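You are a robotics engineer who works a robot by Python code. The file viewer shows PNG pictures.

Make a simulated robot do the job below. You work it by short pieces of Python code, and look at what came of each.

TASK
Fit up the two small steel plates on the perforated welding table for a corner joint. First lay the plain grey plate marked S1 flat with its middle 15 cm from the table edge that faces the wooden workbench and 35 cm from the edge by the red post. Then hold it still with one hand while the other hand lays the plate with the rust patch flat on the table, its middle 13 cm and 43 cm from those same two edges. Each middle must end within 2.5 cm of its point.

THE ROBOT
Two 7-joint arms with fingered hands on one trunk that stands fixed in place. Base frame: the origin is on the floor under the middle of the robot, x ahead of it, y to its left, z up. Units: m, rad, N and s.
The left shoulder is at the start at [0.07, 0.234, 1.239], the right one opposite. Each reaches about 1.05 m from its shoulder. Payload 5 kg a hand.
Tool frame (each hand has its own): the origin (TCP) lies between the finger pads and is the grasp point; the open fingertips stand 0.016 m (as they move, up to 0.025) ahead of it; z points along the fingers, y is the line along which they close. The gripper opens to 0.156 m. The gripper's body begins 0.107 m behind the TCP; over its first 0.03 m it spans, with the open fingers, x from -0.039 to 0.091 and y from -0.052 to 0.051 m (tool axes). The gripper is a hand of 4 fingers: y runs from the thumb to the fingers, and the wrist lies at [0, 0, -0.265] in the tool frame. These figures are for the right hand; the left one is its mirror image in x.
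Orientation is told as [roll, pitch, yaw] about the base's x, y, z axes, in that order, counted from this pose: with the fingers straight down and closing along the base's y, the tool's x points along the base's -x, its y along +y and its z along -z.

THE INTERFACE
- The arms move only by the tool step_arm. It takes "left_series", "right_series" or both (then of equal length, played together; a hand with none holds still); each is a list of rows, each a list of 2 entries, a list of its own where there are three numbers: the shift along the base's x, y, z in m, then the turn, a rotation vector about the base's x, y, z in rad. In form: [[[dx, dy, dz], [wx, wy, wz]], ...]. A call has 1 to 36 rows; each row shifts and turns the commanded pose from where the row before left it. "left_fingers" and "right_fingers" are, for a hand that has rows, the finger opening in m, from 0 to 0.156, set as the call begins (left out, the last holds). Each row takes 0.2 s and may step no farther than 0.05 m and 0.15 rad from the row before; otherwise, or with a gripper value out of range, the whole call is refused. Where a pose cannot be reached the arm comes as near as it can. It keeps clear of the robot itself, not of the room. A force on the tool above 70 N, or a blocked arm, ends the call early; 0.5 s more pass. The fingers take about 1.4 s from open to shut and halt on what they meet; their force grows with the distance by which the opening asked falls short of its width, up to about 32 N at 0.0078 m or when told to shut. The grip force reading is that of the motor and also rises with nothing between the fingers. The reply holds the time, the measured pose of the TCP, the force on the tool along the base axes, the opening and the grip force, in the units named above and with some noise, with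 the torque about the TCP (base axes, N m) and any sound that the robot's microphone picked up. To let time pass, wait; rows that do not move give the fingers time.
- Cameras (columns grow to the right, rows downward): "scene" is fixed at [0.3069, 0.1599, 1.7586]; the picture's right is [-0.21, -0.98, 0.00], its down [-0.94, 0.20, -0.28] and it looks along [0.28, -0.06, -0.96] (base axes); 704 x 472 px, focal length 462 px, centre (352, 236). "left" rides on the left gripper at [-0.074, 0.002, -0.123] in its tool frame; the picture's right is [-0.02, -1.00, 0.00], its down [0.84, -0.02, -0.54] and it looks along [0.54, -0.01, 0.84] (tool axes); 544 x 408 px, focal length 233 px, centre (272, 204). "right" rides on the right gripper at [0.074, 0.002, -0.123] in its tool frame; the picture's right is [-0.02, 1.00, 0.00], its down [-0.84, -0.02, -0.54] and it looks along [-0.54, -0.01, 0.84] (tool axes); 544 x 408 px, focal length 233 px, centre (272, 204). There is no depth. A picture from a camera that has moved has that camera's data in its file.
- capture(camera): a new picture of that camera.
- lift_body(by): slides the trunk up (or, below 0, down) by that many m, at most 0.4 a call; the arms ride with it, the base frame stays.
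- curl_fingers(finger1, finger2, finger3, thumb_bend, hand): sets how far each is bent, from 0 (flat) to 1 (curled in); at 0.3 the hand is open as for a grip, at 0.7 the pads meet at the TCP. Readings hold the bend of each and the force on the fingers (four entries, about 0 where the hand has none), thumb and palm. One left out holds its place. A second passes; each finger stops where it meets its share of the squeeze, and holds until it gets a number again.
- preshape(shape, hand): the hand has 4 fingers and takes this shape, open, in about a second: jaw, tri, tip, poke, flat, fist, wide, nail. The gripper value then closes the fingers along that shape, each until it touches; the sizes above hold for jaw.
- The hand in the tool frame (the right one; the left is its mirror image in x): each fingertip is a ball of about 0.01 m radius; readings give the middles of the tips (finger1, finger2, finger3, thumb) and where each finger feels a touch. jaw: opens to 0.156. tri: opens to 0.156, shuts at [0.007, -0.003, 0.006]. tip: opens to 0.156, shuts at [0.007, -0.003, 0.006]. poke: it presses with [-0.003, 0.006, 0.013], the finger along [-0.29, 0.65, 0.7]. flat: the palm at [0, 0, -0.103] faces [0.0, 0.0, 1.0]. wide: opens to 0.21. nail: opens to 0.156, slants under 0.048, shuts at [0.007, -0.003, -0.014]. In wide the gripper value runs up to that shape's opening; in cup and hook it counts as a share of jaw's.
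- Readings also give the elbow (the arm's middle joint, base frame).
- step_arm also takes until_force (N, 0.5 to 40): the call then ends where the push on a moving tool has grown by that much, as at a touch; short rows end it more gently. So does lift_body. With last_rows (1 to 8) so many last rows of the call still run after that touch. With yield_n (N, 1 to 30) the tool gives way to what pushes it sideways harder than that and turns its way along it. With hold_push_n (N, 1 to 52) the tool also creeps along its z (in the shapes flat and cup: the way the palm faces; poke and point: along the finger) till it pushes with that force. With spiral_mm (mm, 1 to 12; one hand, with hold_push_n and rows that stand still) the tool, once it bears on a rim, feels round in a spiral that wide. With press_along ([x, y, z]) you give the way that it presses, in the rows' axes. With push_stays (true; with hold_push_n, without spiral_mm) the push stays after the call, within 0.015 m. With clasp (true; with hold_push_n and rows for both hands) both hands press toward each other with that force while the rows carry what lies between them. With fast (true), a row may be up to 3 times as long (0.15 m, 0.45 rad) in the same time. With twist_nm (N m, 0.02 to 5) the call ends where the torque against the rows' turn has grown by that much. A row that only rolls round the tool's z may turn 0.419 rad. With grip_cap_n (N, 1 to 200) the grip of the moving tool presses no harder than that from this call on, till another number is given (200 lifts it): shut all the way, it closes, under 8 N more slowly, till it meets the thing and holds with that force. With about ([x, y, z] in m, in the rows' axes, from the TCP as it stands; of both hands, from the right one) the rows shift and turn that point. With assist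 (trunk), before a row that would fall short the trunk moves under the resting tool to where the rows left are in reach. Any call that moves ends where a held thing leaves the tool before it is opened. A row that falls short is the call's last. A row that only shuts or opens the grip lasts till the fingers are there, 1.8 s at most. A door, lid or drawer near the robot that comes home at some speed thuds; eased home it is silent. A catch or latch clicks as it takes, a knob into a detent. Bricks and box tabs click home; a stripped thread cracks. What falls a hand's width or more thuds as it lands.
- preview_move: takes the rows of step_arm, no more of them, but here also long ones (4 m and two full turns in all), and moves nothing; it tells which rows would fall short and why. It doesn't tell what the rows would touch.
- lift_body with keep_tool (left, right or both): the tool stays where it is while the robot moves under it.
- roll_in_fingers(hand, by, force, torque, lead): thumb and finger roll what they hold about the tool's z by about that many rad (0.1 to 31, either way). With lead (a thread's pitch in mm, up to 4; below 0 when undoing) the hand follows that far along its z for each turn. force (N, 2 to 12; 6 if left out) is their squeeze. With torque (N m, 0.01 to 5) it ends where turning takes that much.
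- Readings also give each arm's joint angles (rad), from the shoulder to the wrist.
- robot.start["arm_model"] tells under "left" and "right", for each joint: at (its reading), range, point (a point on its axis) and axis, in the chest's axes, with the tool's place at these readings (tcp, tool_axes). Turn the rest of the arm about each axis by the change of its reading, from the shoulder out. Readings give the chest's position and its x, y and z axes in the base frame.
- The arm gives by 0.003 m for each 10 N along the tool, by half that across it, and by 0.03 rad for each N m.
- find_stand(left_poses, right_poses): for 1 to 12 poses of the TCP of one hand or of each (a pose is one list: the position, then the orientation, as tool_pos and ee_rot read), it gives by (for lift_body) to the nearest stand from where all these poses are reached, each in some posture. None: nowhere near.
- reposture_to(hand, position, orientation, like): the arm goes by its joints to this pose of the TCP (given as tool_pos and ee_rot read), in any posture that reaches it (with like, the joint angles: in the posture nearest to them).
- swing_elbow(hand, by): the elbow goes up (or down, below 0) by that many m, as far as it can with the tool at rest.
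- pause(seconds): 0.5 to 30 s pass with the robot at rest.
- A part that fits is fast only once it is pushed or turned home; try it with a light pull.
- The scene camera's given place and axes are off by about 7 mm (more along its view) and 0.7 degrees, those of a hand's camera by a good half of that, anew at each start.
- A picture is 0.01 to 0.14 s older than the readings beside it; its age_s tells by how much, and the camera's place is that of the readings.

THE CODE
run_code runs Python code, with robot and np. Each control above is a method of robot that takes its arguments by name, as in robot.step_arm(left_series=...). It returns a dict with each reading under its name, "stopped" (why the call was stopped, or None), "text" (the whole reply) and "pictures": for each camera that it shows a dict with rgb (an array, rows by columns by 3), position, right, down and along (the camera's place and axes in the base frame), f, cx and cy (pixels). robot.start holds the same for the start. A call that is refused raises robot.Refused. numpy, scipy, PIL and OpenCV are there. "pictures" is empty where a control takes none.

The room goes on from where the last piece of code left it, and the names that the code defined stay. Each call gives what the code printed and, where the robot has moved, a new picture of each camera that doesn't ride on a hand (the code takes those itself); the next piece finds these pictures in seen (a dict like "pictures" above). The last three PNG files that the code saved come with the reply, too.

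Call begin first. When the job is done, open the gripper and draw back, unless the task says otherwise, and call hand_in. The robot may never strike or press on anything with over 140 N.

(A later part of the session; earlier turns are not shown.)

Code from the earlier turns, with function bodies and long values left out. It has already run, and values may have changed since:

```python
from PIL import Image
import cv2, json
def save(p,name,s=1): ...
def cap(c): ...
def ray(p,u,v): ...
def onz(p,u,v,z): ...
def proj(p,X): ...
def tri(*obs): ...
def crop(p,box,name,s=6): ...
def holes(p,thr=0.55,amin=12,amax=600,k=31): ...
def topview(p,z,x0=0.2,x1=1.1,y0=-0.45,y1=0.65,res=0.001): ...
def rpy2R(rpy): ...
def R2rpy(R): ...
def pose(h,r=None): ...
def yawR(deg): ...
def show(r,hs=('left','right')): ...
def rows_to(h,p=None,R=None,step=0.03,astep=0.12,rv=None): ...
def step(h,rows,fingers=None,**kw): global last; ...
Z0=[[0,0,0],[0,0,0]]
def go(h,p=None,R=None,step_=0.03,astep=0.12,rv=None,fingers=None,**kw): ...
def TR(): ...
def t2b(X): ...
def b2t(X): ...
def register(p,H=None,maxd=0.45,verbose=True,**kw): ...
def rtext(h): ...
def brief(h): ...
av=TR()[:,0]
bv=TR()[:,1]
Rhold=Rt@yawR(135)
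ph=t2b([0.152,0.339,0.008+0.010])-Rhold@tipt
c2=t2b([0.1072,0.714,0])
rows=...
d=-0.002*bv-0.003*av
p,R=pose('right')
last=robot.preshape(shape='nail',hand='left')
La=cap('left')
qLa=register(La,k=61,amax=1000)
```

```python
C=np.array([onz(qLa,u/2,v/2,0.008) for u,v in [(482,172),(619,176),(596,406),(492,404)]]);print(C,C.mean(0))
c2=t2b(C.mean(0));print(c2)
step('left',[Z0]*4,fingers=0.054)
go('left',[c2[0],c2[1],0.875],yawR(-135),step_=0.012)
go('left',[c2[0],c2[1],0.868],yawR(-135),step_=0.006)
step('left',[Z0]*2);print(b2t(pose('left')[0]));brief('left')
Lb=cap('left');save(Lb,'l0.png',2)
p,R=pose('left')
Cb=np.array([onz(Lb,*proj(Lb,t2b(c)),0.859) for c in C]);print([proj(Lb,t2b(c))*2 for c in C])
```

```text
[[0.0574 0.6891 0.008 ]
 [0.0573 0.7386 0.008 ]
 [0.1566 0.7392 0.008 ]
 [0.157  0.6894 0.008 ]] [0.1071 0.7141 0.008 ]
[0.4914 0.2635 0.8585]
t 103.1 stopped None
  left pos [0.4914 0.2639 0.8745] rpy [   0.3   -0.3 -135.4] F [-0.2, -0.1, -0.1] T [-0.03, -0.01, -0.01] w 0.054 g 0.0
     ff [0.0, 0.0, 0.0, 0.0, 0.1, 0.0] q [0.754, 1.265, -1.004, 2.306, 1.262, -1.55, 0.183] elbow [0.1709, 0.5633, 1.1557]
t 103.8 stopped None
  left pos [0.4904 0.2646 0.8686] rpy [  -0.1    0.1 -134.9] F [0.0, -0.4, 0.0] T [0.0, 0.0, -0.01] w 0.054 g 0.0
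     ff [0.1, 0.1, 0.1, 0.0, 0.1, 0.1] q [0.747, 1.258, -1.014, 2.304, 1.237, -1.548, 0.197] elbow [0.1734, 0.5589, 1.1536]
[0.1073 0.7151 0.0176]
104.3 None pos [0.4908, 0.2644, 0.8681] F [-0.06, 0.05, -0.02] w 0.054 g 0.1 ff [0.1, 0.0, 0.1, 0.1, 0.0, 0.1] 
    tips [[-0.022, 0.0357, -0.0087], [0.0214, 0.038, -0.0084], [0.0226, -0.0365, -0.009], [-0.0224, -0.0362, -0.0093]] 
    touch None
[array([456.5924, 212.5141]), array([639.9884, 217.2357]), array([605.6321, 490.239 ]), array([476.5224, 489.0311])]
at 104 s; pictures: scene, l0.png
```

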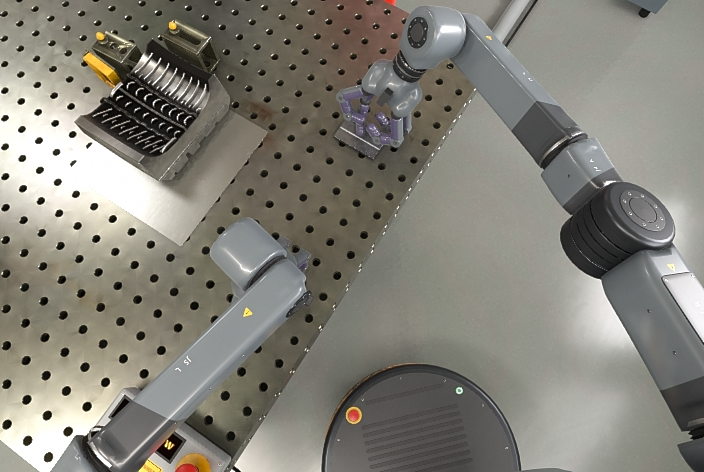

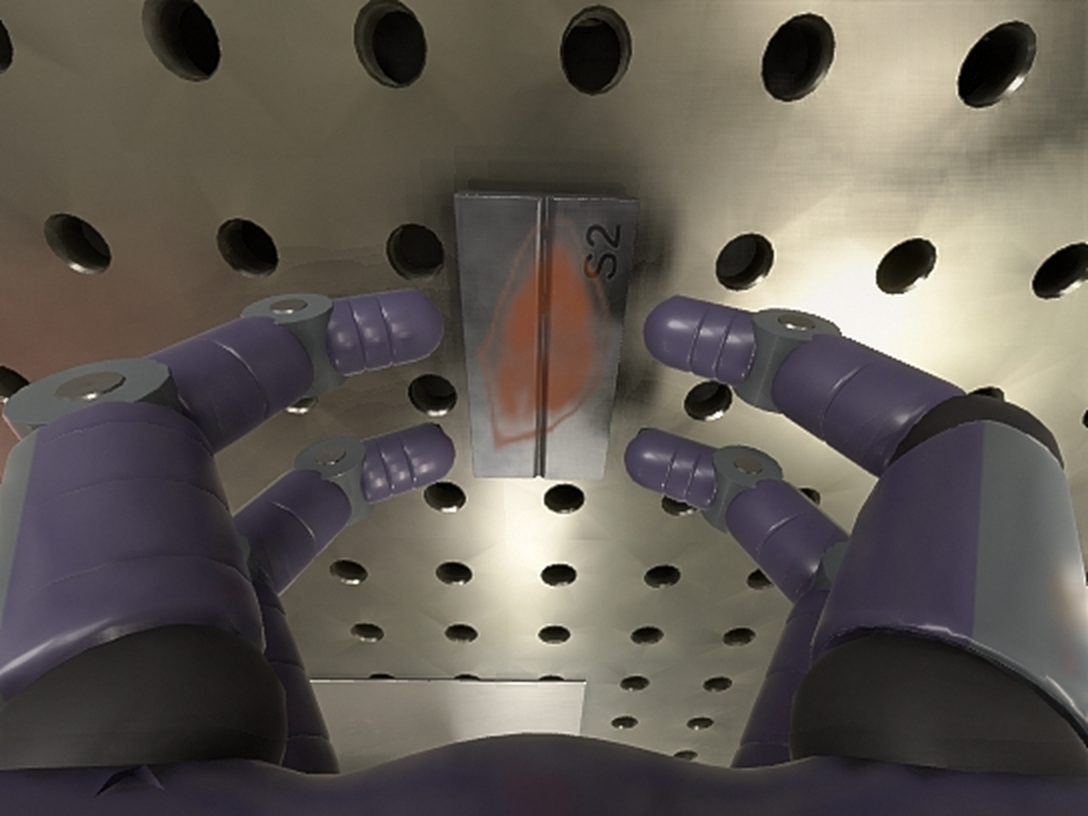

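```python
step('left',[[[0,0,-0.003],[0,0,0]]]*4+[Z0]*2);brief('left')
step('left',[Z0]*5,fingers=0.048);brief('left')
step('left',[[[0,0,-0.001],[0,0,0]]]*14,until_force=3);brief('left')
step('left',[Z0]*7,hold_push_n=5);brief('left')
save(cap('left'),'l0.png',2)
print(last.get('right_still pressing with'),last['right_finger forces'])
```

```text
105.6 None pos [0.4921, 0.2645, 0.8555] F [0.14, -0.08, 0.17] w 0.054 g 0.1 ff [0.1, 0.1, 0.0, 0.0, 0.0, 0.0] 
    tips [[-0.022, 0.0357, -0.0087], [0.0214, 0.038, -0.0084], [0.0226, -0.0365, -0.009], [-0.0224, -0.0362, -0.0093]] 
    touch None
107.2 None pos [0.492, 0.2645, 0.8556] F [0.09, -0.15, -0.25] w 0.0482 g 0.1 ff [0.0, 0.0, 0.0, 0.0, 0.0, 0.1] 
    tips [[-0.0219, 0.0338, -0.0125], [0.0213, 0.0344, -0.0134], [0.0224, -0.0333, -0.0129], [-0.0219, -0.0343, -0.0134]] 
    touch None
110.3 stopped in row 13 (left hand): the force on the tool changed by as much as was asked; the commanded pose now lies on the row's line, as far along as the tool got pos [0.4904, 0.2638, 0.8472] F [-0.1, 0.0, -1.0] w 0.0483 g 0.1 ff [0.4, 0.3, 0.3, 0.0, 0.4, 0.0] 
    tips [[-0.0219, 0.0338, -0.0125], [0.0213, 0.0344, -0.0134], [0.0224, -0.0333, -0.0129], [-0.0216, -0.0337, -0.0128]] 
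    touch [None, None, None, [-0.0222, -0.0249, -0.01]]
112.2 None pos [0.4909, 0.2643, 0.8458] F [-0.37, 0.54, 4.68] w 0.0481 g 0.0 ff [2.0, 2.4, 1.1, 0.0, 0.8, 0.0] 
    tips [[-0.0213, 0.0344, -0.0136], [0.0209, 0.0341, -0.0138], [0.0221, -0.0333, -0.0136], [-0.0216, -0.0337, -0.0128]] 
    touch [[-0.0221, 0.0277, -0.0055], [0.0227, 0.0281, -0.0066], [0.0219, -0.027, -0.006], [-0.0221, -0.026, -0.011]]
9 [0.0, 0.1, 0.0, 0.1, 8.5, 0.0]
at 112 s; pictures: scene, l0.png
```

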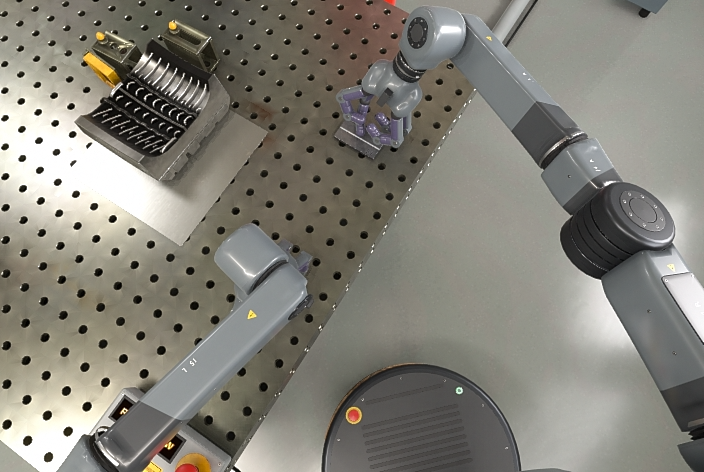

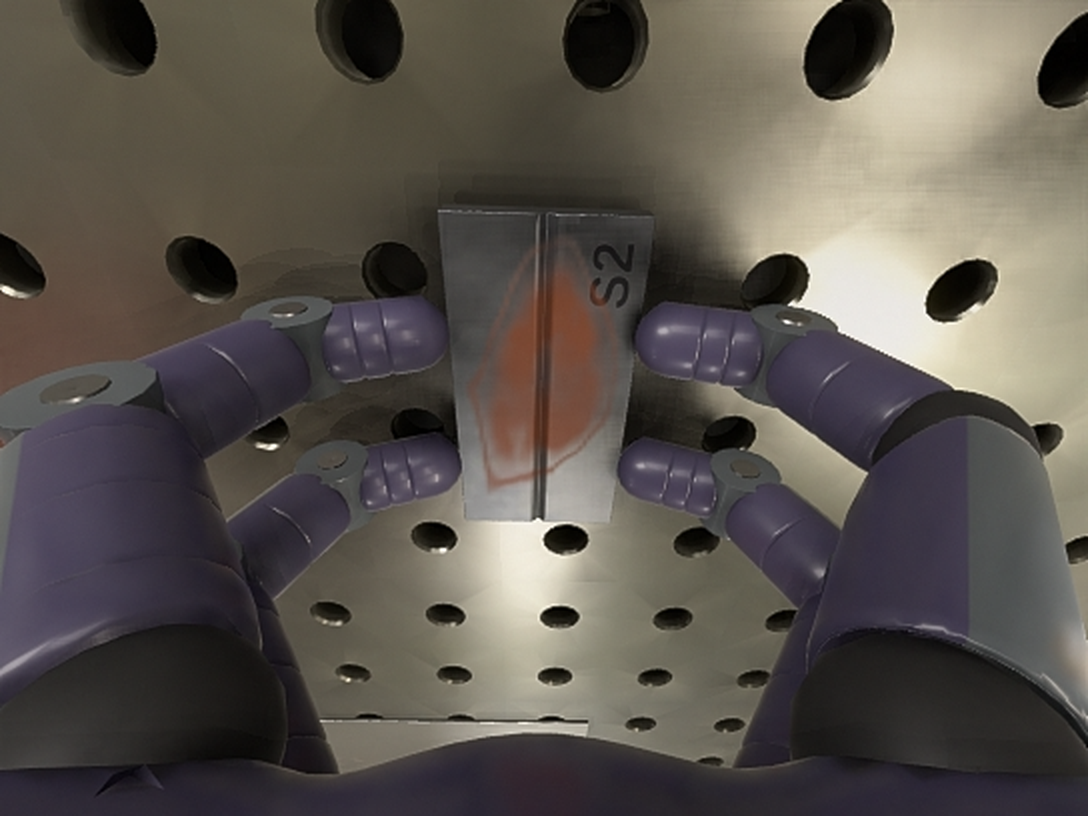

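```python
step('left',[Z0]*8,fingers=0.0,grip_cap_n=15,hold_push_n=5);brief('left')
ppick=pose('left')
step('left',[[[0,0,0.002],[0,0,0]]]*3+[Z0]*4);brief('left')
step('left',[[[0,0,0.002],[0,0,0]]]*3+[Z0]*4);brief('left')
save(cap('left'),'l0.png',2)
print(last.get('right_still pressing with'),last['right_finger forces'])
```

```text
113.9 None pos [0.492, 0.2629, 0.8454] F [-0.37, 0.27, 4.31] w 0.0446 g 15.2 ff [11.7, 12.3, 11.9, 0.0, 12.2, 0.0] 
    tips [[-0.0221, 0.0315, -0.0149], [0.0219, 0.0312, -0.0147], [0.0226, -0.0308, -0.015], [-0.0218, -0.0328, -0.0138]] 
    touch [[-0.0232, 0.0254, -0.0123], [0.0224, 0.0252, -0.0131], [0.022, -0.025, -0.0129], [-0.0219, -0.0252, -0.0124]]
115.7 None pos [0.4913, 0.2639, 0.8476] F [-0.02, 0.16, 1.83] w 0.0433 g 15.4 ff [10.4, 11.0, 11.1, 0.0, 10.3, 0.0] 
    tips [[-0.0221, 0.0315, -0.0149], [0.0219, 0.0312, -0.0147], [0.0226, -0.0308, -0.0141], [-0.0218, -0.0328, -0.0138]] 
    touch [[-0.0199, 0.0245, -0.0068], [0.0235, 0.0247, -0.0069], [0.0221, -0.0247, -0.0076], [-0.023, -0.0249, -0.0066]]
117.1 None pos [0.4923, 0.2641, 0.8529] F [0.04, -0.55, -3.12] w 0.0426 g 14.5 ff [9.4, 9.3, 10.0, 0.0, 9.1, 0.0] 
    tips [[-0.0214, 0.0298, -0.0142], [0.0221, 0.0314, -0.0134], [0.0226, -0.0308, -0.0141], [-0.022, -0.031, -0.0141]] 
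    touch [[-0.0221, 0.0245, -0.0058], [0.0227, 0.0245, -0.006], [0.0218, -0.0249, -0.0054], [-0.023, -0.0253, -0.0051]]
9 [0.1, 0.1, 0.1, 0.0, 9.9, 0.0]
at 117 s; pictures: scene, l0.png
```

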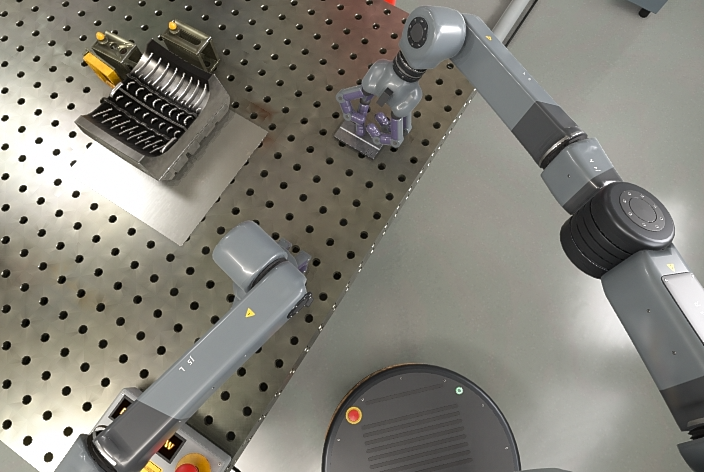

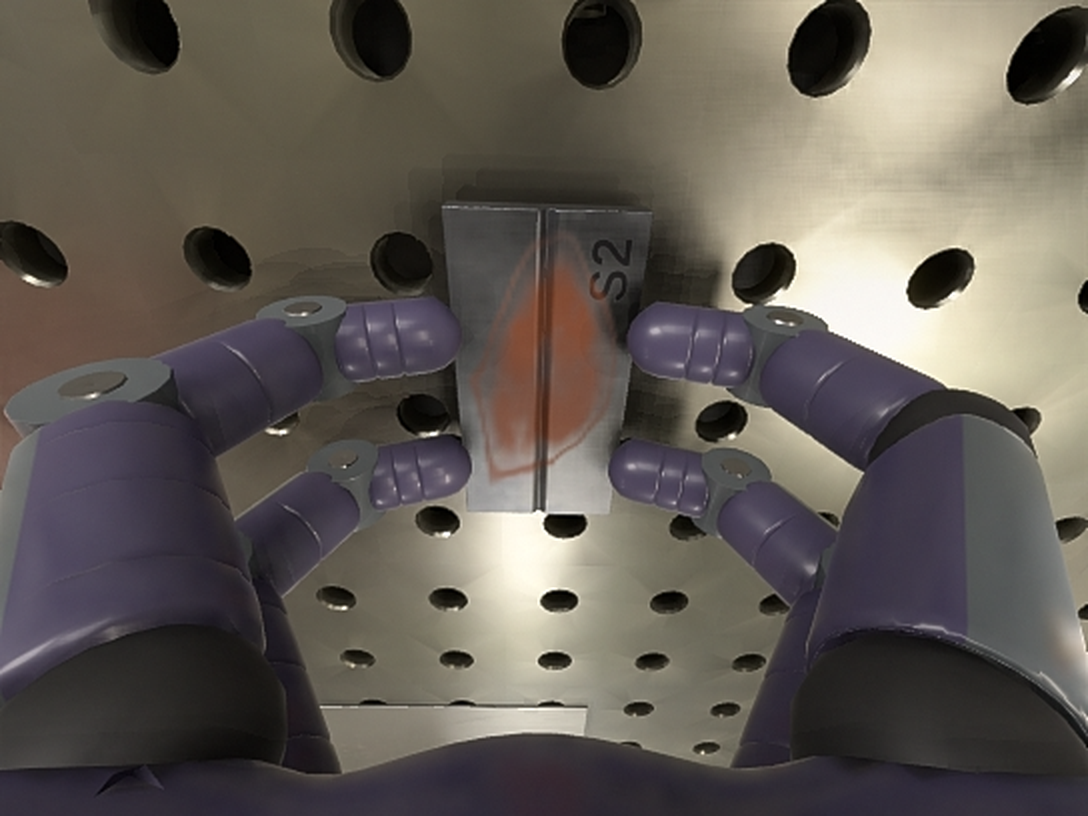

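```python
step('left',[[[0,0,0.004],[0,0,0]]]*5+[Z0]*2);brief('left')
m=t2b([0.13,0.60,0.025])
go('left',m,rv=[0,0,-np.pi/2],step_=0.008,astep=0.06)
step('left',[Z0]*2);brief('left')
m=t2b([0.13,0.51,0.025])
go('left',m,yawR(135),step_=0.008)
step('left',[Z0]*3);brief('left');show(last)
Lc=cap('left');save(Lc,'l0.png',2);qLc=register(Lc,k=71,amax=1500)
save(cap('right'),'r0.png',2)
print(last.get('right_still pressing with'))
```

```text
118.7 None pos [0.4916, 0.2629, 0.874] F [0.38, 0.21, -3.17] w 0.0426 g 15.6 ff [9.3, 9.6, 10.0, 0.1, 9.1, 0.0] 
    tips [[-0.0214, 0.0298, -0.0142], [0.0221, 0.0314, -0.0134], [0.0226, -0.0308, -0.0141], [-0.022, -0.031, -0.0141]] 
    touch [[-0.0221, 0.0248, -0.0047], [0.0226, 0.0249, -0.0064], [0.0216, -0.0249, -0.0052], [-0.0231, -0.0249, -0.0052]]
t 124.4 stopped None
  left pos [0.5879 0.1981 0.8785] rpy [ -0.2  -0.1 135.7] F [0.1, 0.2, -2.9] T [-0.01, 0.02, -0.01] w 0.0426 g 15.2
     ff [9.2, 9.6, 10.0, 0.1, 8.9, 0.0] q [0.972, 0.92, -1.138, 1.998, 1.223, -1.663, -1.358] elbow [0.2724, 0.4957, 1.1173]
125.1 None pos [0.5876, 0.1984, 0.8784] F [-0.14, 0.21, -2.72] w 0.0426 g 14.7 ff [9.3, 9.3, 9.9, 0.1, 8.9, 0.1] 
    tips [[-0.0214, 0.0298, -0.0142], [0.0221, 0.0314, -0.0134], [0.0226, -0.0308, -0.0141], [-0.022, -0.031, -0.0141]] 
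    touch [[-0.0215, 0.0252, -0.0049], [0.0235, 0.025, -0.0061], [0.0219, -0.0252, -0.0059], [-0.0225, -0.0259, -0.0049]]
t 127.9 stopped None
  left pos [0.6539 0.1345 0.8755] rpy [ -0.2  -0.2 135.3] F [-0.5, -0.5, -2.7] T [0.03, -0.01, 0.03] w 0.0426 g 14.7
     ff [9.2, 9.5, 9.9, 0.0, 8.9, 0.1] q [1.056, 0.66, -1.18, 1.728, 1.18, -1.688, -1.384] elbow [0.3315, 0.4244, 1.1041]
128.6 None pos [0.6539, 0.1346, 0.8756] F [0.0, 0.02, -3.18] w 0.0426 g 14.8 ff [9.4, 9.5, 9.8, 0.1, 8.9, 0.0] 
    tips [[-0.0214, 0.0298, -0.0142], [0.0221, 0.0314, -0.0134], [0.0226, -0.0308, -0.0141], [-0.022, -0.031, -0.0141]] 
    touch [[-0.0223, 0.0248, -0.0051], [0.0231, 0.0247, -0.0052], [0.0216, -0.0247, -0.0053], [-0.0232, -0.0243, -0.0052]]
t 128.6 stopped None
  left pos [0.6539 0.1346 0.8756] rpy [ -0.3  -0.1 135.3] F [-0.3, -0.6, -3.0] T [0.0, 0.04, 0.01] w 0.0426 g 14.8
     ff [9.4, 9.5, 9.8, 0.1, 8.9, 0.0] q [1.054, 0.661, -1.18, 1.731, 1.178, -1.686, -1.384] elbow [0.3315, 0.4244, 1.1041]
  right pos [0.7867 0.0267 0.8751] rpy [-16.  -22.2 138.2] F [0.2, 1.2, 8.4] T [0.09, 0.02, 0.01] w 0.0003 g 0.1
     ff [0.0, 0.0, 0.0, 0.0, 8.5, 0.0] q [1.299, 0.087, -1.253, 0.372, -1.461, 1.403, -0.593] elbow [0.4108, -0.2323, 1.1541]
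n 19 rms 0.96 dpos(table) [ 0.0024 -0.0018  0.0028] drot deg [-0.36 -0.07  0.05]
9
at 129 s; pictures: scene, l0.png, r0.png
```

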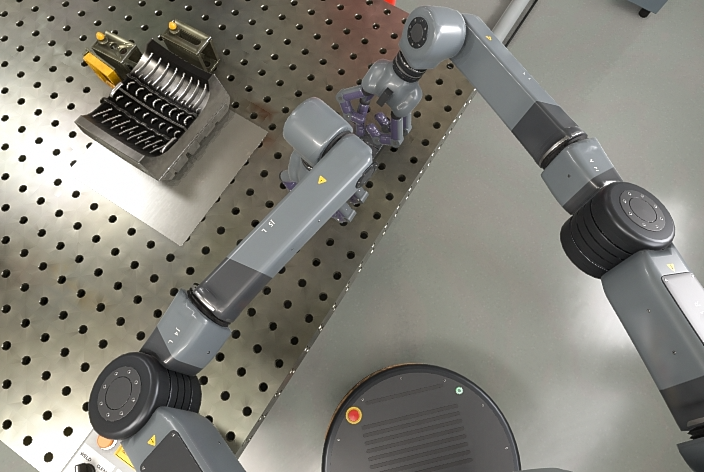

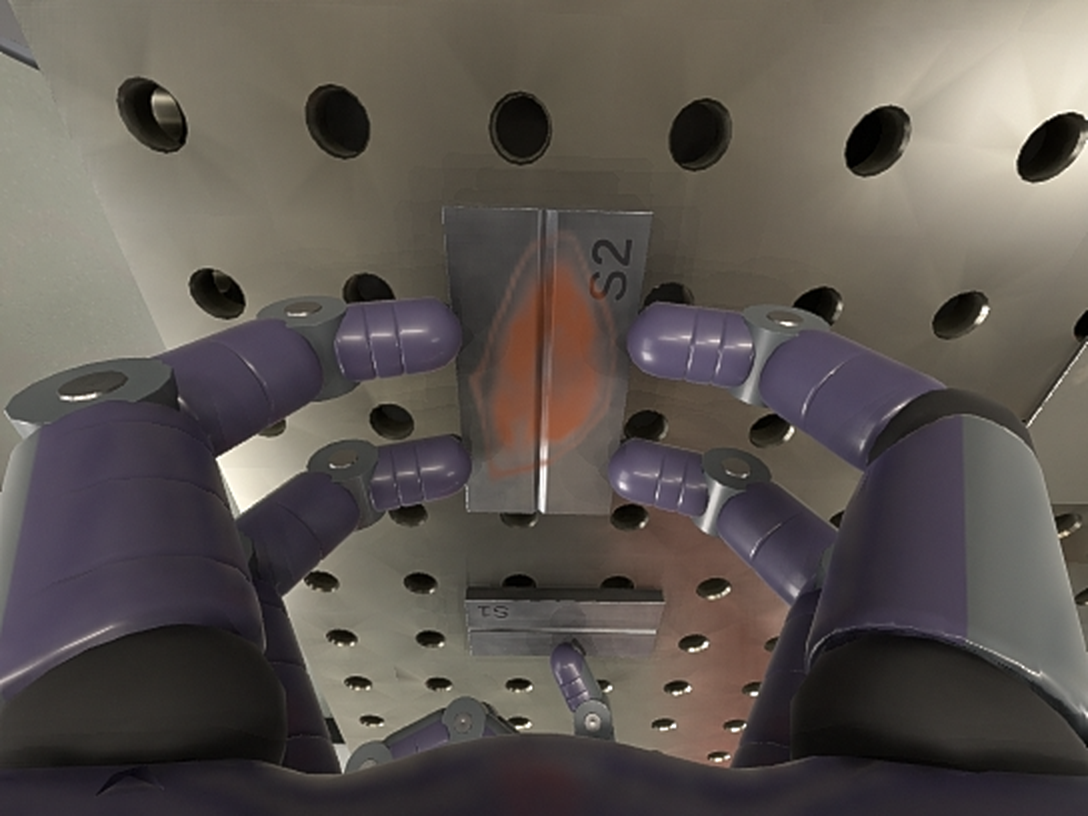

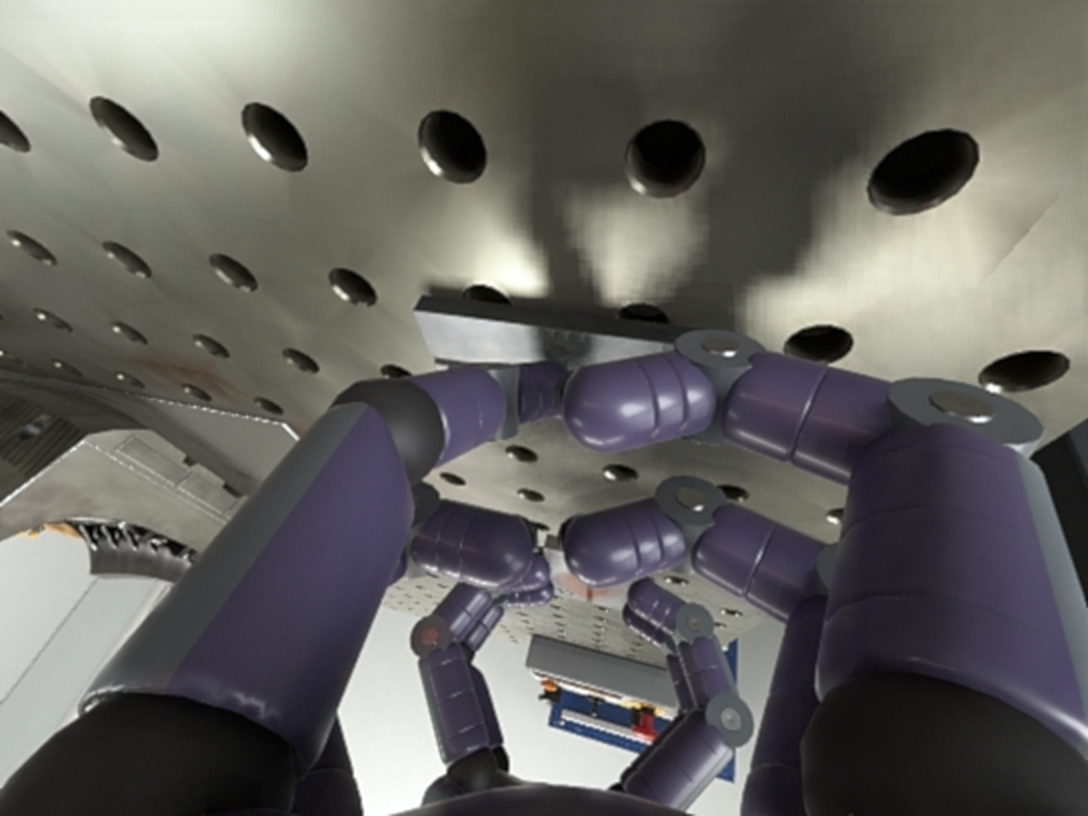

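```python
C=np.array([onz(qLc,u/2,v/2,0.008) for u,v in [(468,600),(664,602),(655,653),(470,656)]]);print(C,C.mean(0))
for z in (0.032,0.0336,0.035):
    C2=np.array([onz(qLc,u/2,v/2,z) for u,v in [(443,208),(653,212),(609,515),(467,512)]]);print(z,C2[:,:2].round(4).tolist(),C2.mean(0))
print(b2t(pose('left')[0]))
print(robot.preview_move(left_series=rows_to('left',t2b([0.128,0.43,0.025]))+[[[0,0,-0.027],[0,0,0]]])['text'])
```

```text
[[0.1    0.3726 0.008 ]
 [0.1982 0.3733 0.008 ]
 [0.2012 0.3268 0.008 ]
 [0.0981 0.3214 0.008 ]] [0.1494 0.3485 0.008 ]
0.032 [[0.1081, 0.5595], [0.158, 0.5601], [0.1584, 0.4587], [0.1078, 0.4589]] [0.1331 0.5093 0.032 ]
0.0336 [[0.1085, 0.5598], [0.1576, 0.5604], [0.158, 0.4604], [0.1081, 0.4605]] [0.133  0.5103 0.0336]
0.035 [[0.1087, 0.56], [0.1573, 0.5606], [0.1577, 0.4618], [0.1084, 0.462]] [0.133  0.5111 0.035 ]
[0.1309 0.508  0.0251]
every row is in reach
left fingertips at the last pose, as now bent (base frame): [[0.669, 0.072, 0.862], [0.7, 0.041, 0.862], [0.744, 0.085, 0.862], [0.712, 0.116, 0.862]]
at 129 s; pictures: scene
```

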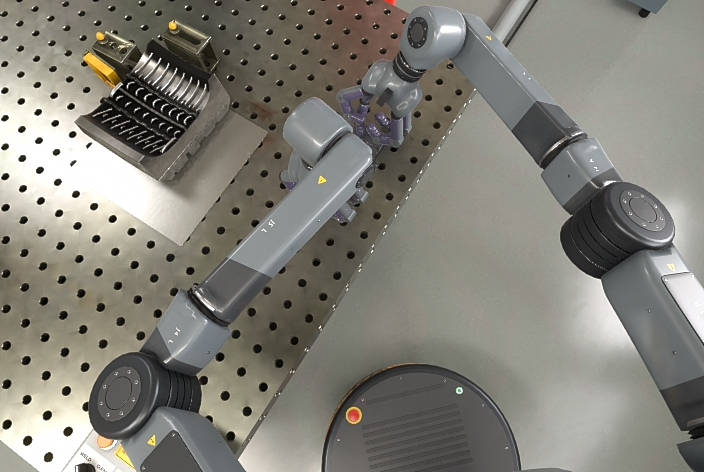

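```python
go('left',t2b([0.127,0.45,0.022]),yawR(135),step_=0.008)
go('left',t2b([0.127,0.428,0.016]),yawR(135),step_=0.004)
step('left',[Z0]*3);brief('left');show(last);print(b2t(pose('left')[0]))
Ld=cap('left');save(Ld,'l0.png',2);qLd=register(Ld,k=71,amax=1500)
z=b2t(pose('left')[0])[2]+0.0085
C2=np.array([onz(qLd,u/2,v/2,z) for u,v in [(443,208),(653,212),(609,515),(467,512)]]);print(C2,C2.mean(0))
print(last.get('right_still pressing with'))
```

```text
t 130.6 stopped None
  left pos [0.6926 0.0915 0.8729] rpy [  0.2   0.1 135.4] F [-0.5, 0.3, -2.8] T [0.01, 0.02, 0.01] w 0.0426 g 14.9
     ff [9.4, 9.3, 9.8, 0.1, 8.8, 0.0] q [1.107, 0.499, -1.203, 1.536, 1.162, -1.677, -1.412] elbow [0.3643, 0.3734, 1.1042]
t 132.1 stopped None
  left pos [0.7062 0.0756 0.8651] rpy [  0.1   0.1 134.7] F [-0.7, -0.3, -2.8] T [-0.02, 0.0, 0.0] w 0.0426 g 14.9
     ff [9.2, 9.4, 9.8, 0.1, 8.8, 0.0] q [1.121, 0.431, -1.218, 1.445, 1.15, -1.658, -1.438] elbow [0.3722, 0.3517, 1.104]
132.8 None pos [0.7061, 0.0761, 0.8653] F [-0.24, -0.17, -3.23] w 0.0426 g 15.2 ff [9.1, 9.3, 9.9, 0.0, 8.9, 0.1] 
    tips [[-0.0214, 0.0298, -0.0142], [0.0221, 0.0314, -0.0134], [0.0226, -0.0308, -0.0141], [-0.022, -0.031, -0.0141]] 
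    touch [[-0.022, 0.0258, -0.005], [0.0238, 0.0249, -0.0051], [0.0223, -0.0252, -0.005], [-0.0226, -0.0247, -0.0057]]
t 132.8 stopped None
  left pos [0.7061 0.0761 0.8653] rpy [  0.1   0.2 134.8] F [-0.9, -0.3, -3.1] T [0.01, 0.05, 0.0] w 0.0426 g 15.2
     ff [9.1, 9.3, 9.9, 0.0, 8.9, 0.1] q [1.121, 0.433, -1.218, 1.447, 1.15, -1.658, -1.438] elbow [0.3722, 0.3517, 1.104]
  right pos [0.7867 0.0268 0.8751] rpy [-16.  -22.2 138.2] F [-0.3, 0.4, 8.8] T [0.07, 0.03, -0.02] w 0.0003 g 0.0
     ff [0.0, 0.1, 0.0, 0.0, 8.7, 0.1] q [1.299, 0.087, -1.253, 0.372, -1.461, 1.403, -0.593] elbow [0.4108, -0.2323, 1.1541]
[0.1264 0.4297 0.0148]
n 9 rms 0.77 dpos(table) [ 0.0034 -0.0016  0.0035] drot deg [-0.24  0.11  0.23]
[[0.1036 0.4797 0.0233]
 [0.1527 0.48   0.0233]
 [0.1524 0.3797 0.0233]
 [0.1024 0.3798 0.0233]] [0.1278 0.4298 0.0233]
9
at 133 s; pictures: scene, l0.png
```

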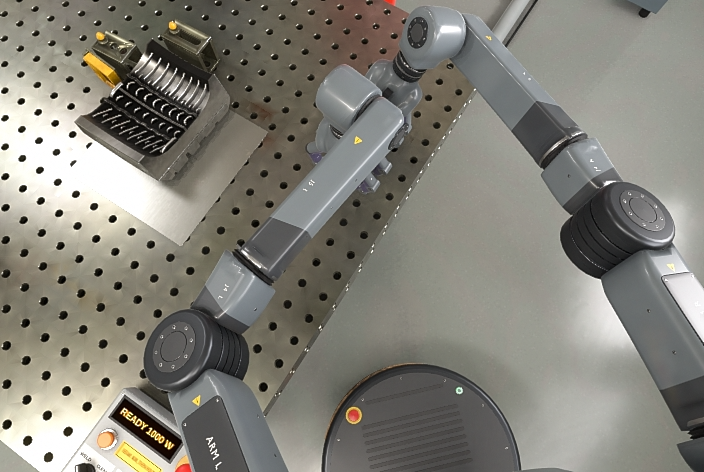

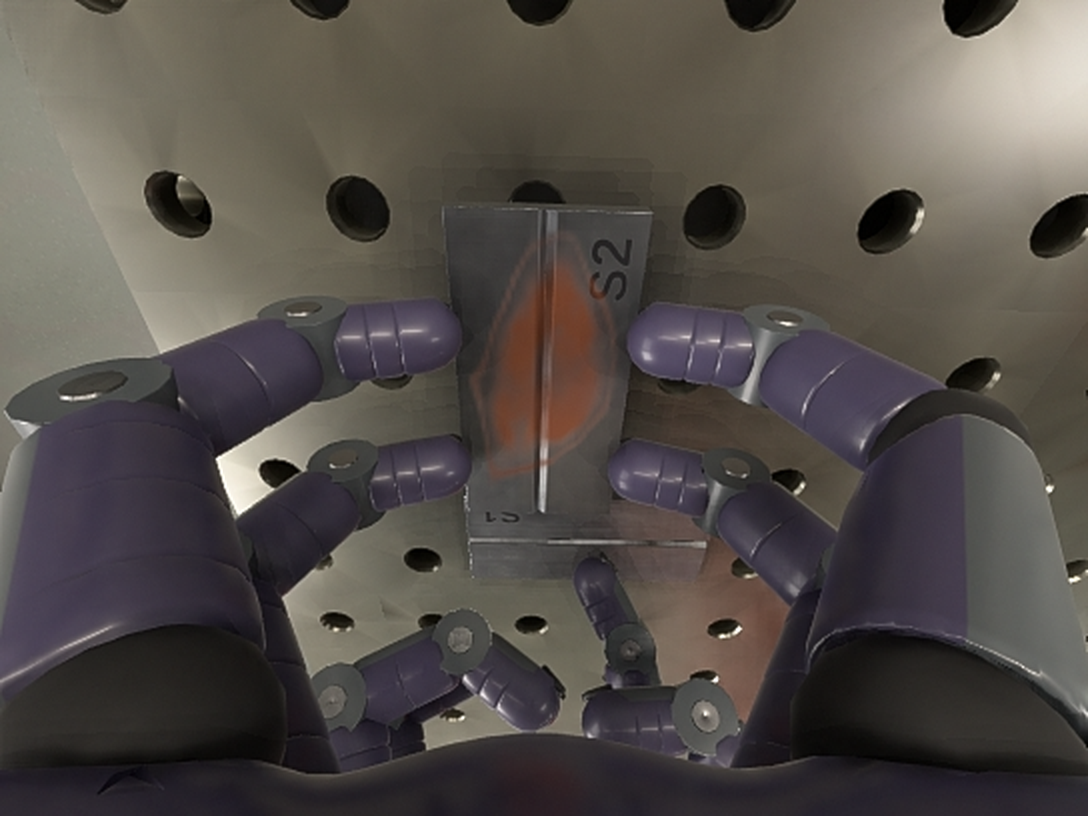

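```python
step('left',[[[0,0,-0.002],[0,0,0]]]*2+[Z0]);brief('left')
step('left',[[[0,0,-0.001],[0,0,0]]]*16,until_force=4);brief('left')
step('left',[Z0]*3);brief('left');print(b2t(pose('left')[0]))
save(cap('left'),'l0.png',2)
print(last.get('right_still pressing with'),last['right_finger forces'])
```

```text
134.0 None pos [0.7077, 0.0751, 0.8612] F [0.2, 0.3, -3.1] w 0.0426 g 15.5 ff [9.3, 9.4, 9.7, 0.0, 8.7, 0.1] 
    tips [[-0.0214, 0.0298, -0.0142], [0.0221, 0.0314, -0.0134], [0.0226, -0.0308, -0.0141], [-0.022, -0.031, -0.0141]] 
    touch [[-0.0221, 0.0242, -0.0041], [0.0233, 0.0254, -0.0055], [0.0216, -0.0243, -0.0052], [-0.0231, -0.0251, -0.0055]]
137.4 stopped in row 15 (left hand): the force on the tool changed by as much as was asked; the commanded pose now lies on the row's line, as far along as the tool got pos [0.7057, 0.0749, 0.8513] F [-1.0, 0.5, -0.9] w 0.0424 g 15.1 ff [10.3, 9.6, 9.6, 0.0, 9.8, 0.0] 
    tips [[-0.0216, 0.0314, -0.0139], [0.0221, 0.0314, -0.0134], [0.0226, -0.0308, -0.0141], [-0.022, -0.031, -0.0141]] 
    touch [[-0.0211, 0.0247, -0.005], [0.0231, 0.0248, -0.0046], [0.0225, -0.0252, -0.0046], [-0.0233, -0.0251, -0.0045]]
138.1 None pos [0.7059, 0.0748, 0.8513] F [-0.29, 0.32, -1.29] w 0.0424 g 15.1 ff [10.1, 9.6, 9.6, 0.0, 9.9, 0.0] 
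    tips [[-0.0216, 0.0314, -0.0139], [0.0221, 0.0314, -0.0134], [0.0226, -0.0308, -0.0141], [-0.022, -0.031, -0.0141]] 
    touch [[-0.0215, 0.0247, -0.005], [0.0229, 0.0248, -0.0053], [0.0218, -0.0249, -0.0049], [-0.0235, -0.0247, -0.0049]]
[0.1254 0.429  0.0008]
9 [0.1, 0.0, 0.1, 0.1, 8.8, 0.0]
at 138 s; pictures: scene, l0.png
```

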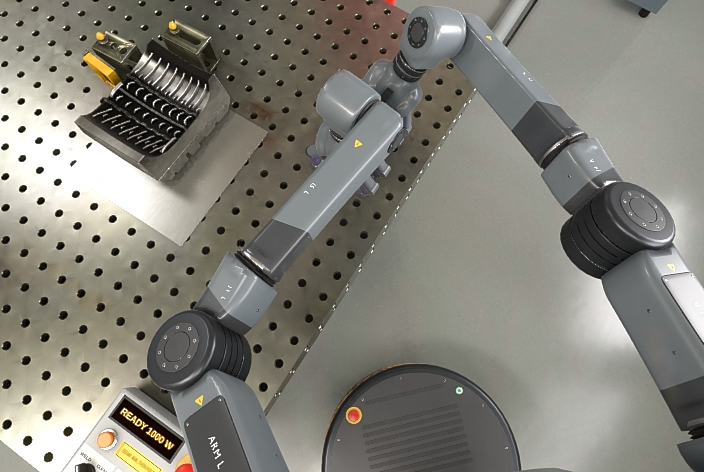

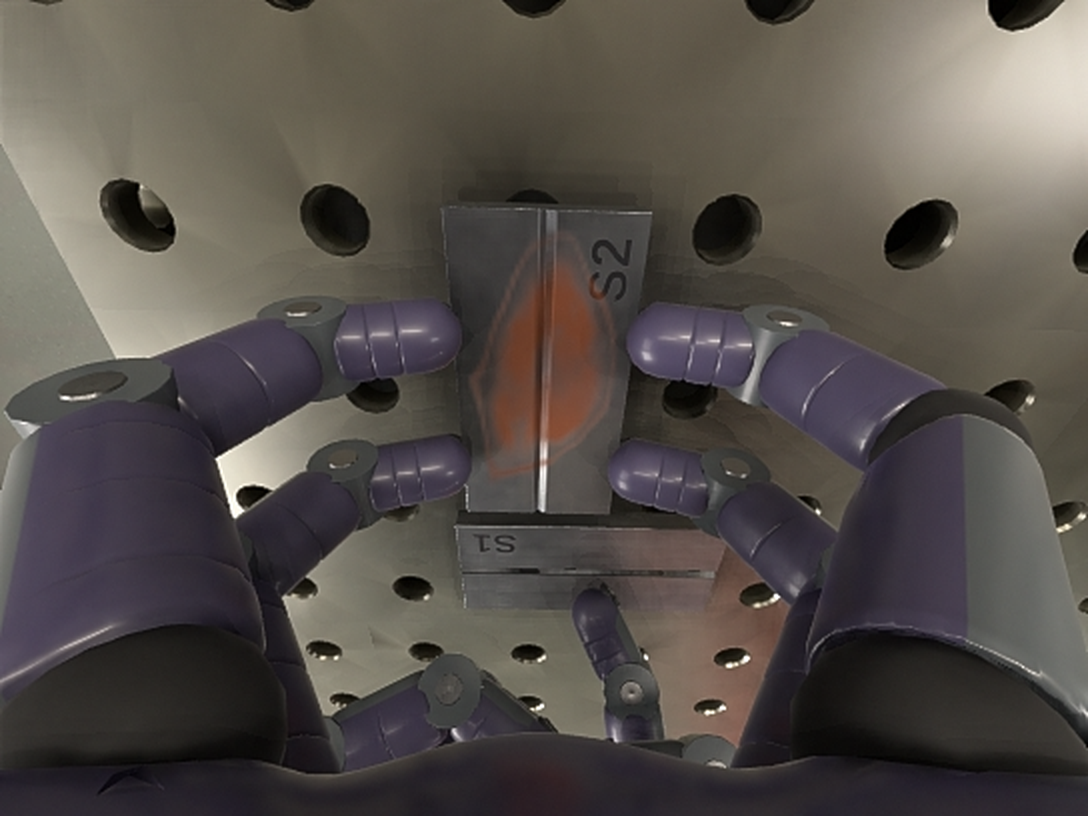

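```python
step('left',[[[0,0,-0.0005],[0,0,0]]]*2+[Z0]*3);brief('left')
step('left',[Z0]*6,fingers=0.051);brief('left')
step('left',[[[0,0,0.003],[0,0,0]]]*6);brief('left')
go('left',t2b([0.127,0.50,0.07]),step_=0.012)
step('left',[Z0]*8,fingers=0.11)
Le=cap('left');save(Le,'l0.png',2);qLe=register(Le,k=61,amax=1000)
print(last.get('right_still pressing with'),last['right_finger forces'])
```

```text
139.2 None pos [0.7059, 0.0748, 0.8514] F [-0.43, 0.03, -1.31] w 0.0424 g 15.4 ff [10.2, 9.5, 9.6, 0.0, 9.9, 0.0] 
    tips [[-0.0216, 0.0314, -0.0139], [0.0221, 0.0314, -0.0134], [0.0226, -0.0308, -0.0141], [-0.022, -0.031, -0.0141]] 
    touch [[-0.0216, 0.025, -0.0056], [0.0227, 0.0255, -0.0047], [0.0218, -0.0249, -0.0045], [-0.0224, -0.0247, -0.005]]
141.2 None pos [0.707, 0.0755, 0.8502] F [-0.19, -0.02, 0.03] w 0.0508 g 0.0 ff [0.0, 0.0, 0.0, 0.0, 0.0, 0.0] 
    tips [[-0.0211, 0.0351, -0.0112], [0.022, 0.0351, -0.0114], [0.0222, -0.0348, -0.0109], [-0.0223, -0.0353, -0.0112]] 
    touch None
142.9 None pos [0.7078, 0.0759, 0.8678] F [-1.0, 0.5, -0.5] w 0.0508 g 0.1 ff [0.1, 0.1, 0.0, 0.0, 0.0, 0.0] 
    tips [[-0.0211, 0.0351, -0.0112], [0.022, 0.0351, -0.0114], [0.0222, -0.0348, -0.0109], [-0.0223, -0.0353, -0.0112]] 
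    touch None
t 145.0 stopped None
  left pos [0.6539 0.1266 0.9203] rpy [  0.    0.3 134.8] F [-0.7, 0.0, -0.7] T [-0.02, 0.02, 0.0] w 0.0508 g 0.1
     ff [0.0, 0.1, 0.0, 0.0, 0.0, 0.1] q [1.091, 0.639, -1.126, 1.745, 1.216, -1.765, -1.375] elbow [0.3433, 0.4181, 1.1133]
n 29 rms 0.47 dpos(table) [ 0.0029 -0.0009  0.003 ] drot deg [-0.27  0.04  0.11]
9 [0.0, 0.0, 0.0, 0.0, 9.4, 0.0]
at 147 s; pictures: scene, l0.png
```

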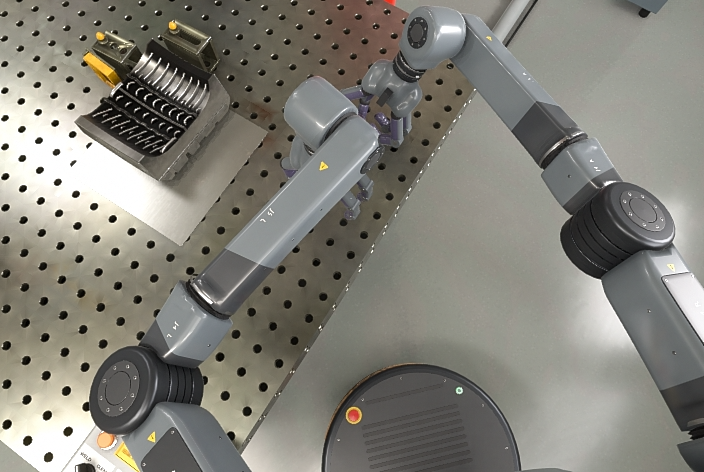

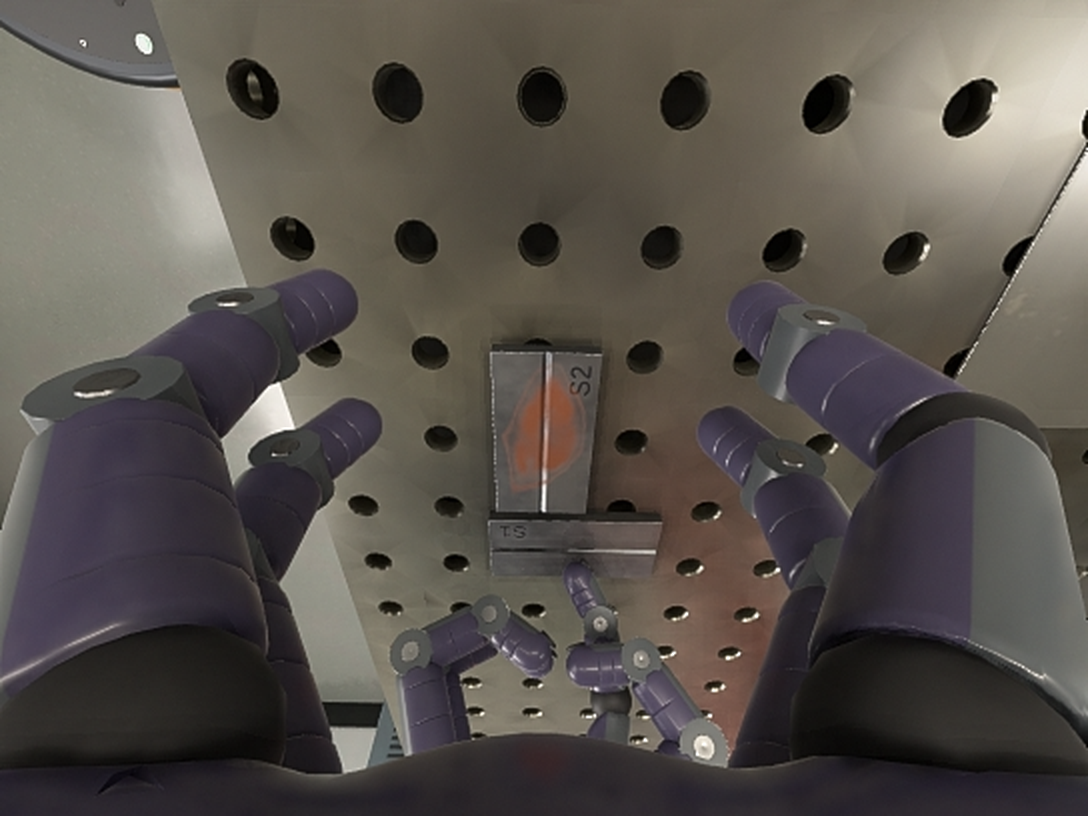

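```python
C2=np.array([onz(qLe,u/2,v/2,0.008) for u,v in [(491,352),(602,353),(586,513),(496,513)]]);print(C2,C2.mean(0))
go('left',[0.55,0.33,1.05],step_=0.025,fingers=0.156)
step('right',[[[0,0,0.003],[0,0,0]]]*5);brief('right')
p,R=pose('right')
go('right',p+[-0.02,-0.03,0.09],step_=0.015)
go('right',t2b([0.07,0.17,0.17]),yawR(45),step_=0.02)
last=robot.preshape(shape='jaw',hand='right')
step('right',[Z0]*3,fingers=0.156)
Rf=cap('right');save(Rf,'r0.png',2);qRf=register(Rf,k=41)
Sf=cap('scene');qSf=register(Sf,k=21,amax=100,maxd=0.8)
def tview(q,z,a0=-0.04,a1=0.30,b0=-0.04,b1=0.56,res=0.0005):
    A,B=np.meshgrid(np.arange(a1,a0,-res),np.arange(b1,b0,-res),indexing='ij')
    D=np.stack([A,B,np.full_like(A,z)],-1)-q['position'];Z=D@q['along']
    U=q['cx']+q['f']*(D@q['right'])/Z-0.5;V=q['cy']+q['f']*(D@q['down'])/Z-0.5
    im=cv2.remap(np.asarray(q['rgb']).astype(np.uint8),U.astype(np.float32),V.astype(np.float32),cv2.INTER_CUBIC)
    px=lambda a,b:(int((b1-b)/res),int((a1-a)/res))
    for a,b in((0.15,0.35),(0.13,0.43)): cv2.circle(im,px(a,b),int(0.025/res),(0,255,0),1);cv2.drawMarker(im,px(a,b),(0,255,0),0,12)
    cv2.line(im,px(0,0),px(0,b1),(255,255,0),1);cv2.line(im,px(0,0),px(a1,0),(255,255,0),1)
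    return im
Image.fromarray(tview(qSf,0.008)).save('t.png')
```

```text
[[0.1043 0.4799 0.008 ]
 [0.1538 0.4806 0.008 ]
 [0.154  0.3799 0.008 ]
 [0.1031 0.3787 0.008 ]] [0.1288 0.4298 0.008 ]
t 149.8 stopped None
  left pos [0.5486 0.3284 1.0499] rpy [  0.1   0.3 134.7] F [-0.1, -0.7, -0.4] T [-0.02, -0.01, 0.03] w 0.1556 g 0.0
     ff [0.1, 0.0, 0.0, 0.0, 0.0, 0.0] q [1.058, 1.241, -0.833, 2.126, 1.566, -1.861, -1.536] elbow [0.1987, 0.5597, 1.1926]
151.2 None pos [0.7865, 0.0252, 0.8845] F [0.4, -0.7, 0.2] w 0.0003 g 0.1 ff [0.0, 0.0, 0.0, 0.0, 0.1, 0.0] 
    tips [[0.0219, 0.0132, -0.04], [-0.022, 0.0131, -0.0404], [-0.0217, -0.0134, -0.0394], [-0.0007, -0.0001, 0.0058]] 
    touch None
t 152.9 stopped None
  right pos [ 0.7678 -0.0052  0.976 ] rpy [-15.6 -22.  138.1] F [-0.3, -0.4, -0.2] T [0.02, 0.01, 0.01] w 0.0003 g 0.0
     ff [0.0, 0.1, 0.0, 0.1, 0.0, 0.1] q [1.363, 0.3, -1.232, 0.724, -1.449, 1.511, -0.405] elbow [0.4104, -0.3067, 1.1806]
t 156.5 stopped None
  right pos [ 0.8443 -0.1417  1.0179] rpy [ 0.1 -1.3 48.1] F [-0.6, 0.5, 0.3] T [-0.01, 0.04, 0.01] w 0.0003 g 0.2
     ff [0.0, 0.0, 0.1, 0.0, 0.1, 0.0] q [1.613, -0.007, -1.407, 0.031, -1.716, 1.604, 0.77] elbow [0.4216, -0.1967, 1.267]
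n 39 rms 0.14 dpos(table) [-0.0013 -0.0011 -0.0007] drot deg [-0.06  0.06  0.08]
n 123 rms 0.13 dpos(table) [ 0.0059  0.0029 -0.0056] drot deg [-0.63  0.51 -0.15]
at 159 s; pictures: scene, r0.png, t.png
```

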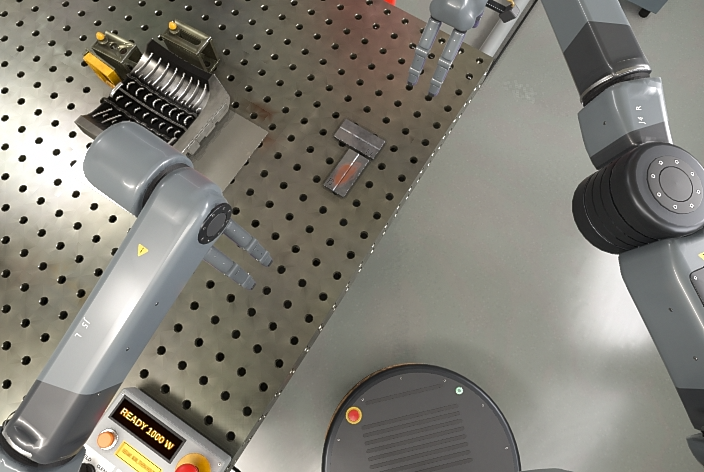

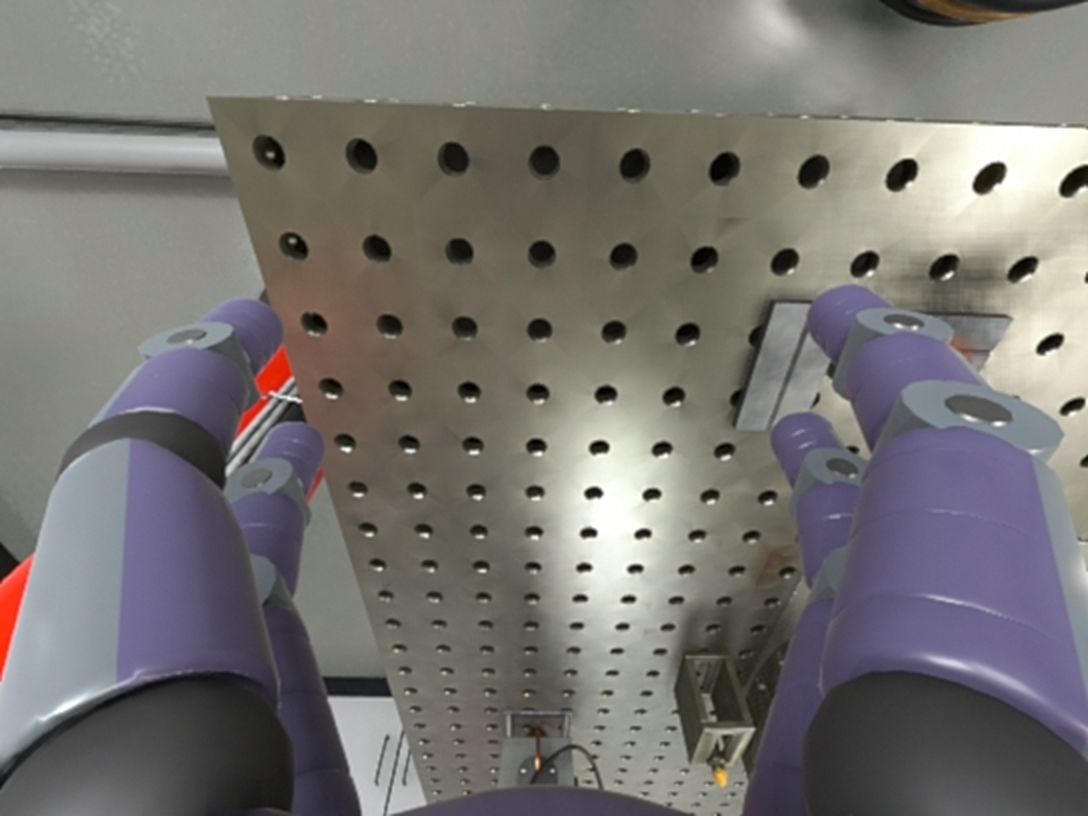

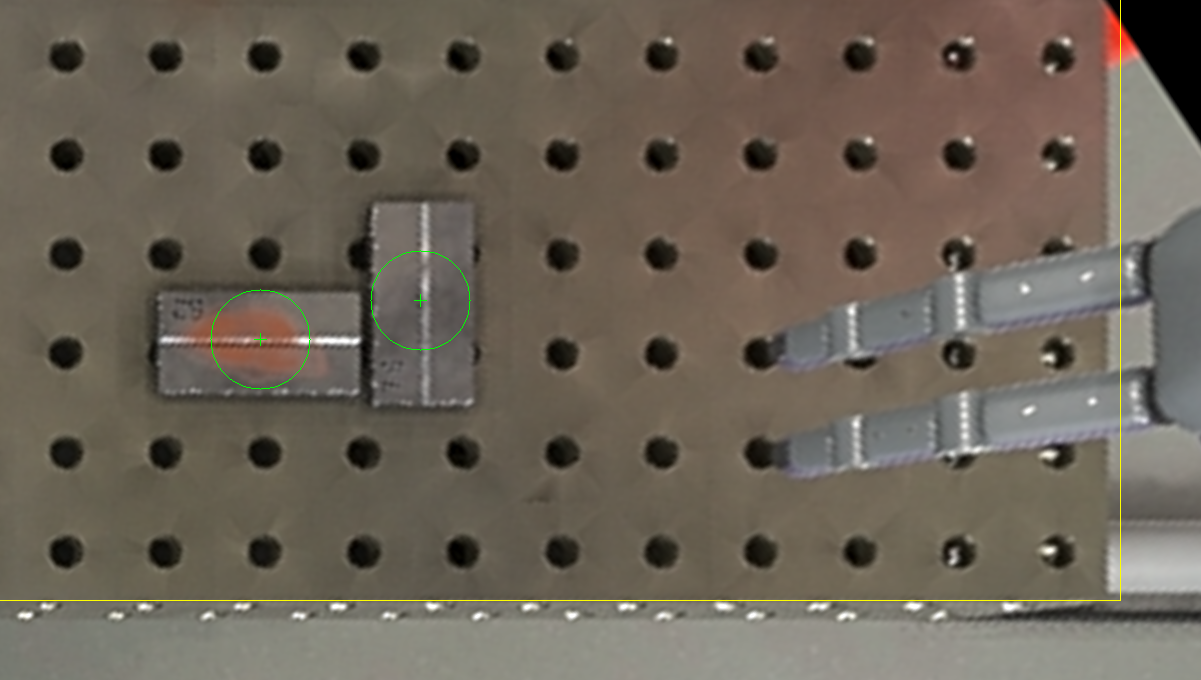

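```python
print('corner',onz(qRf,207/2,97/2,0),'post edge',onz(qRf,388/2,680/2,0),'near edge',onz(qRf,1000/2,124/2,0))
print('S1 edge',onz(qRf,775/2,302/2,0.008),onz(qRf,737/2,429/2,0.008))
go('right',[0.66,-0.22,1.08],step_=0.025)
show(last)
```

```text
corner [0.0009 0.0003 0.    ] post edge [ 0.6023 -0.0002  0.    ] near edge [-0.0004  0.4159  0.    ]
S1 edge [0.0982 0.323  0.008 ] [0.1981 0.3255 0.008 ]
t 161.2 stopped None
  right pos [ 0.6578 -0.2197  1.0816] rpy [-0.1 -1.4 48. ] F [-0.2, 0.2, -0.3] T [0.01, -0.06, 0.01] w 0.1548 g 0.0
     ff [0.1, 0.0, 0.0, 0.0, 0.1, 0.0] q [1.574, 0.845, -1.328, 1.415, -1.602, 1.789, 1.3] elbow [0.3258, -0.4745, 1.2466]
t 161.2 stopped None
  left pos [0.5502 0.3283 1.0472] rpy [  0.2   0.3 134.8] F [0.2, -0.5, 0.2] T [0.02, -0.01, 0.02] w 0.1556 g 0.0
     ff [0.1, 0.1, 0.1, 0.0, 0.0, 0.1] q [1.035, 1.229, -0.801, 2.122, 1.56, -1.878, -1.536] elbow [0.2045, 0.5548, 1.1846]
  right pos [ 0.6578 -0.2197  1.0816] rpy [-0.1 -1.4 48. ] F [-0.2, 0.2, -0.3] T [0.01, -0.06, 0.01] w 0.1548 g 0.0
     ff [0.1, 0.0, 0.0, 0.0, 0.1, 0.0] q [1.574, 0.845, -1.328, 1.415, -1.602, 1.789, 1.3] elbow [0.3258, -0.4745, 1.2466]
at 161 s; pictures: scene
```

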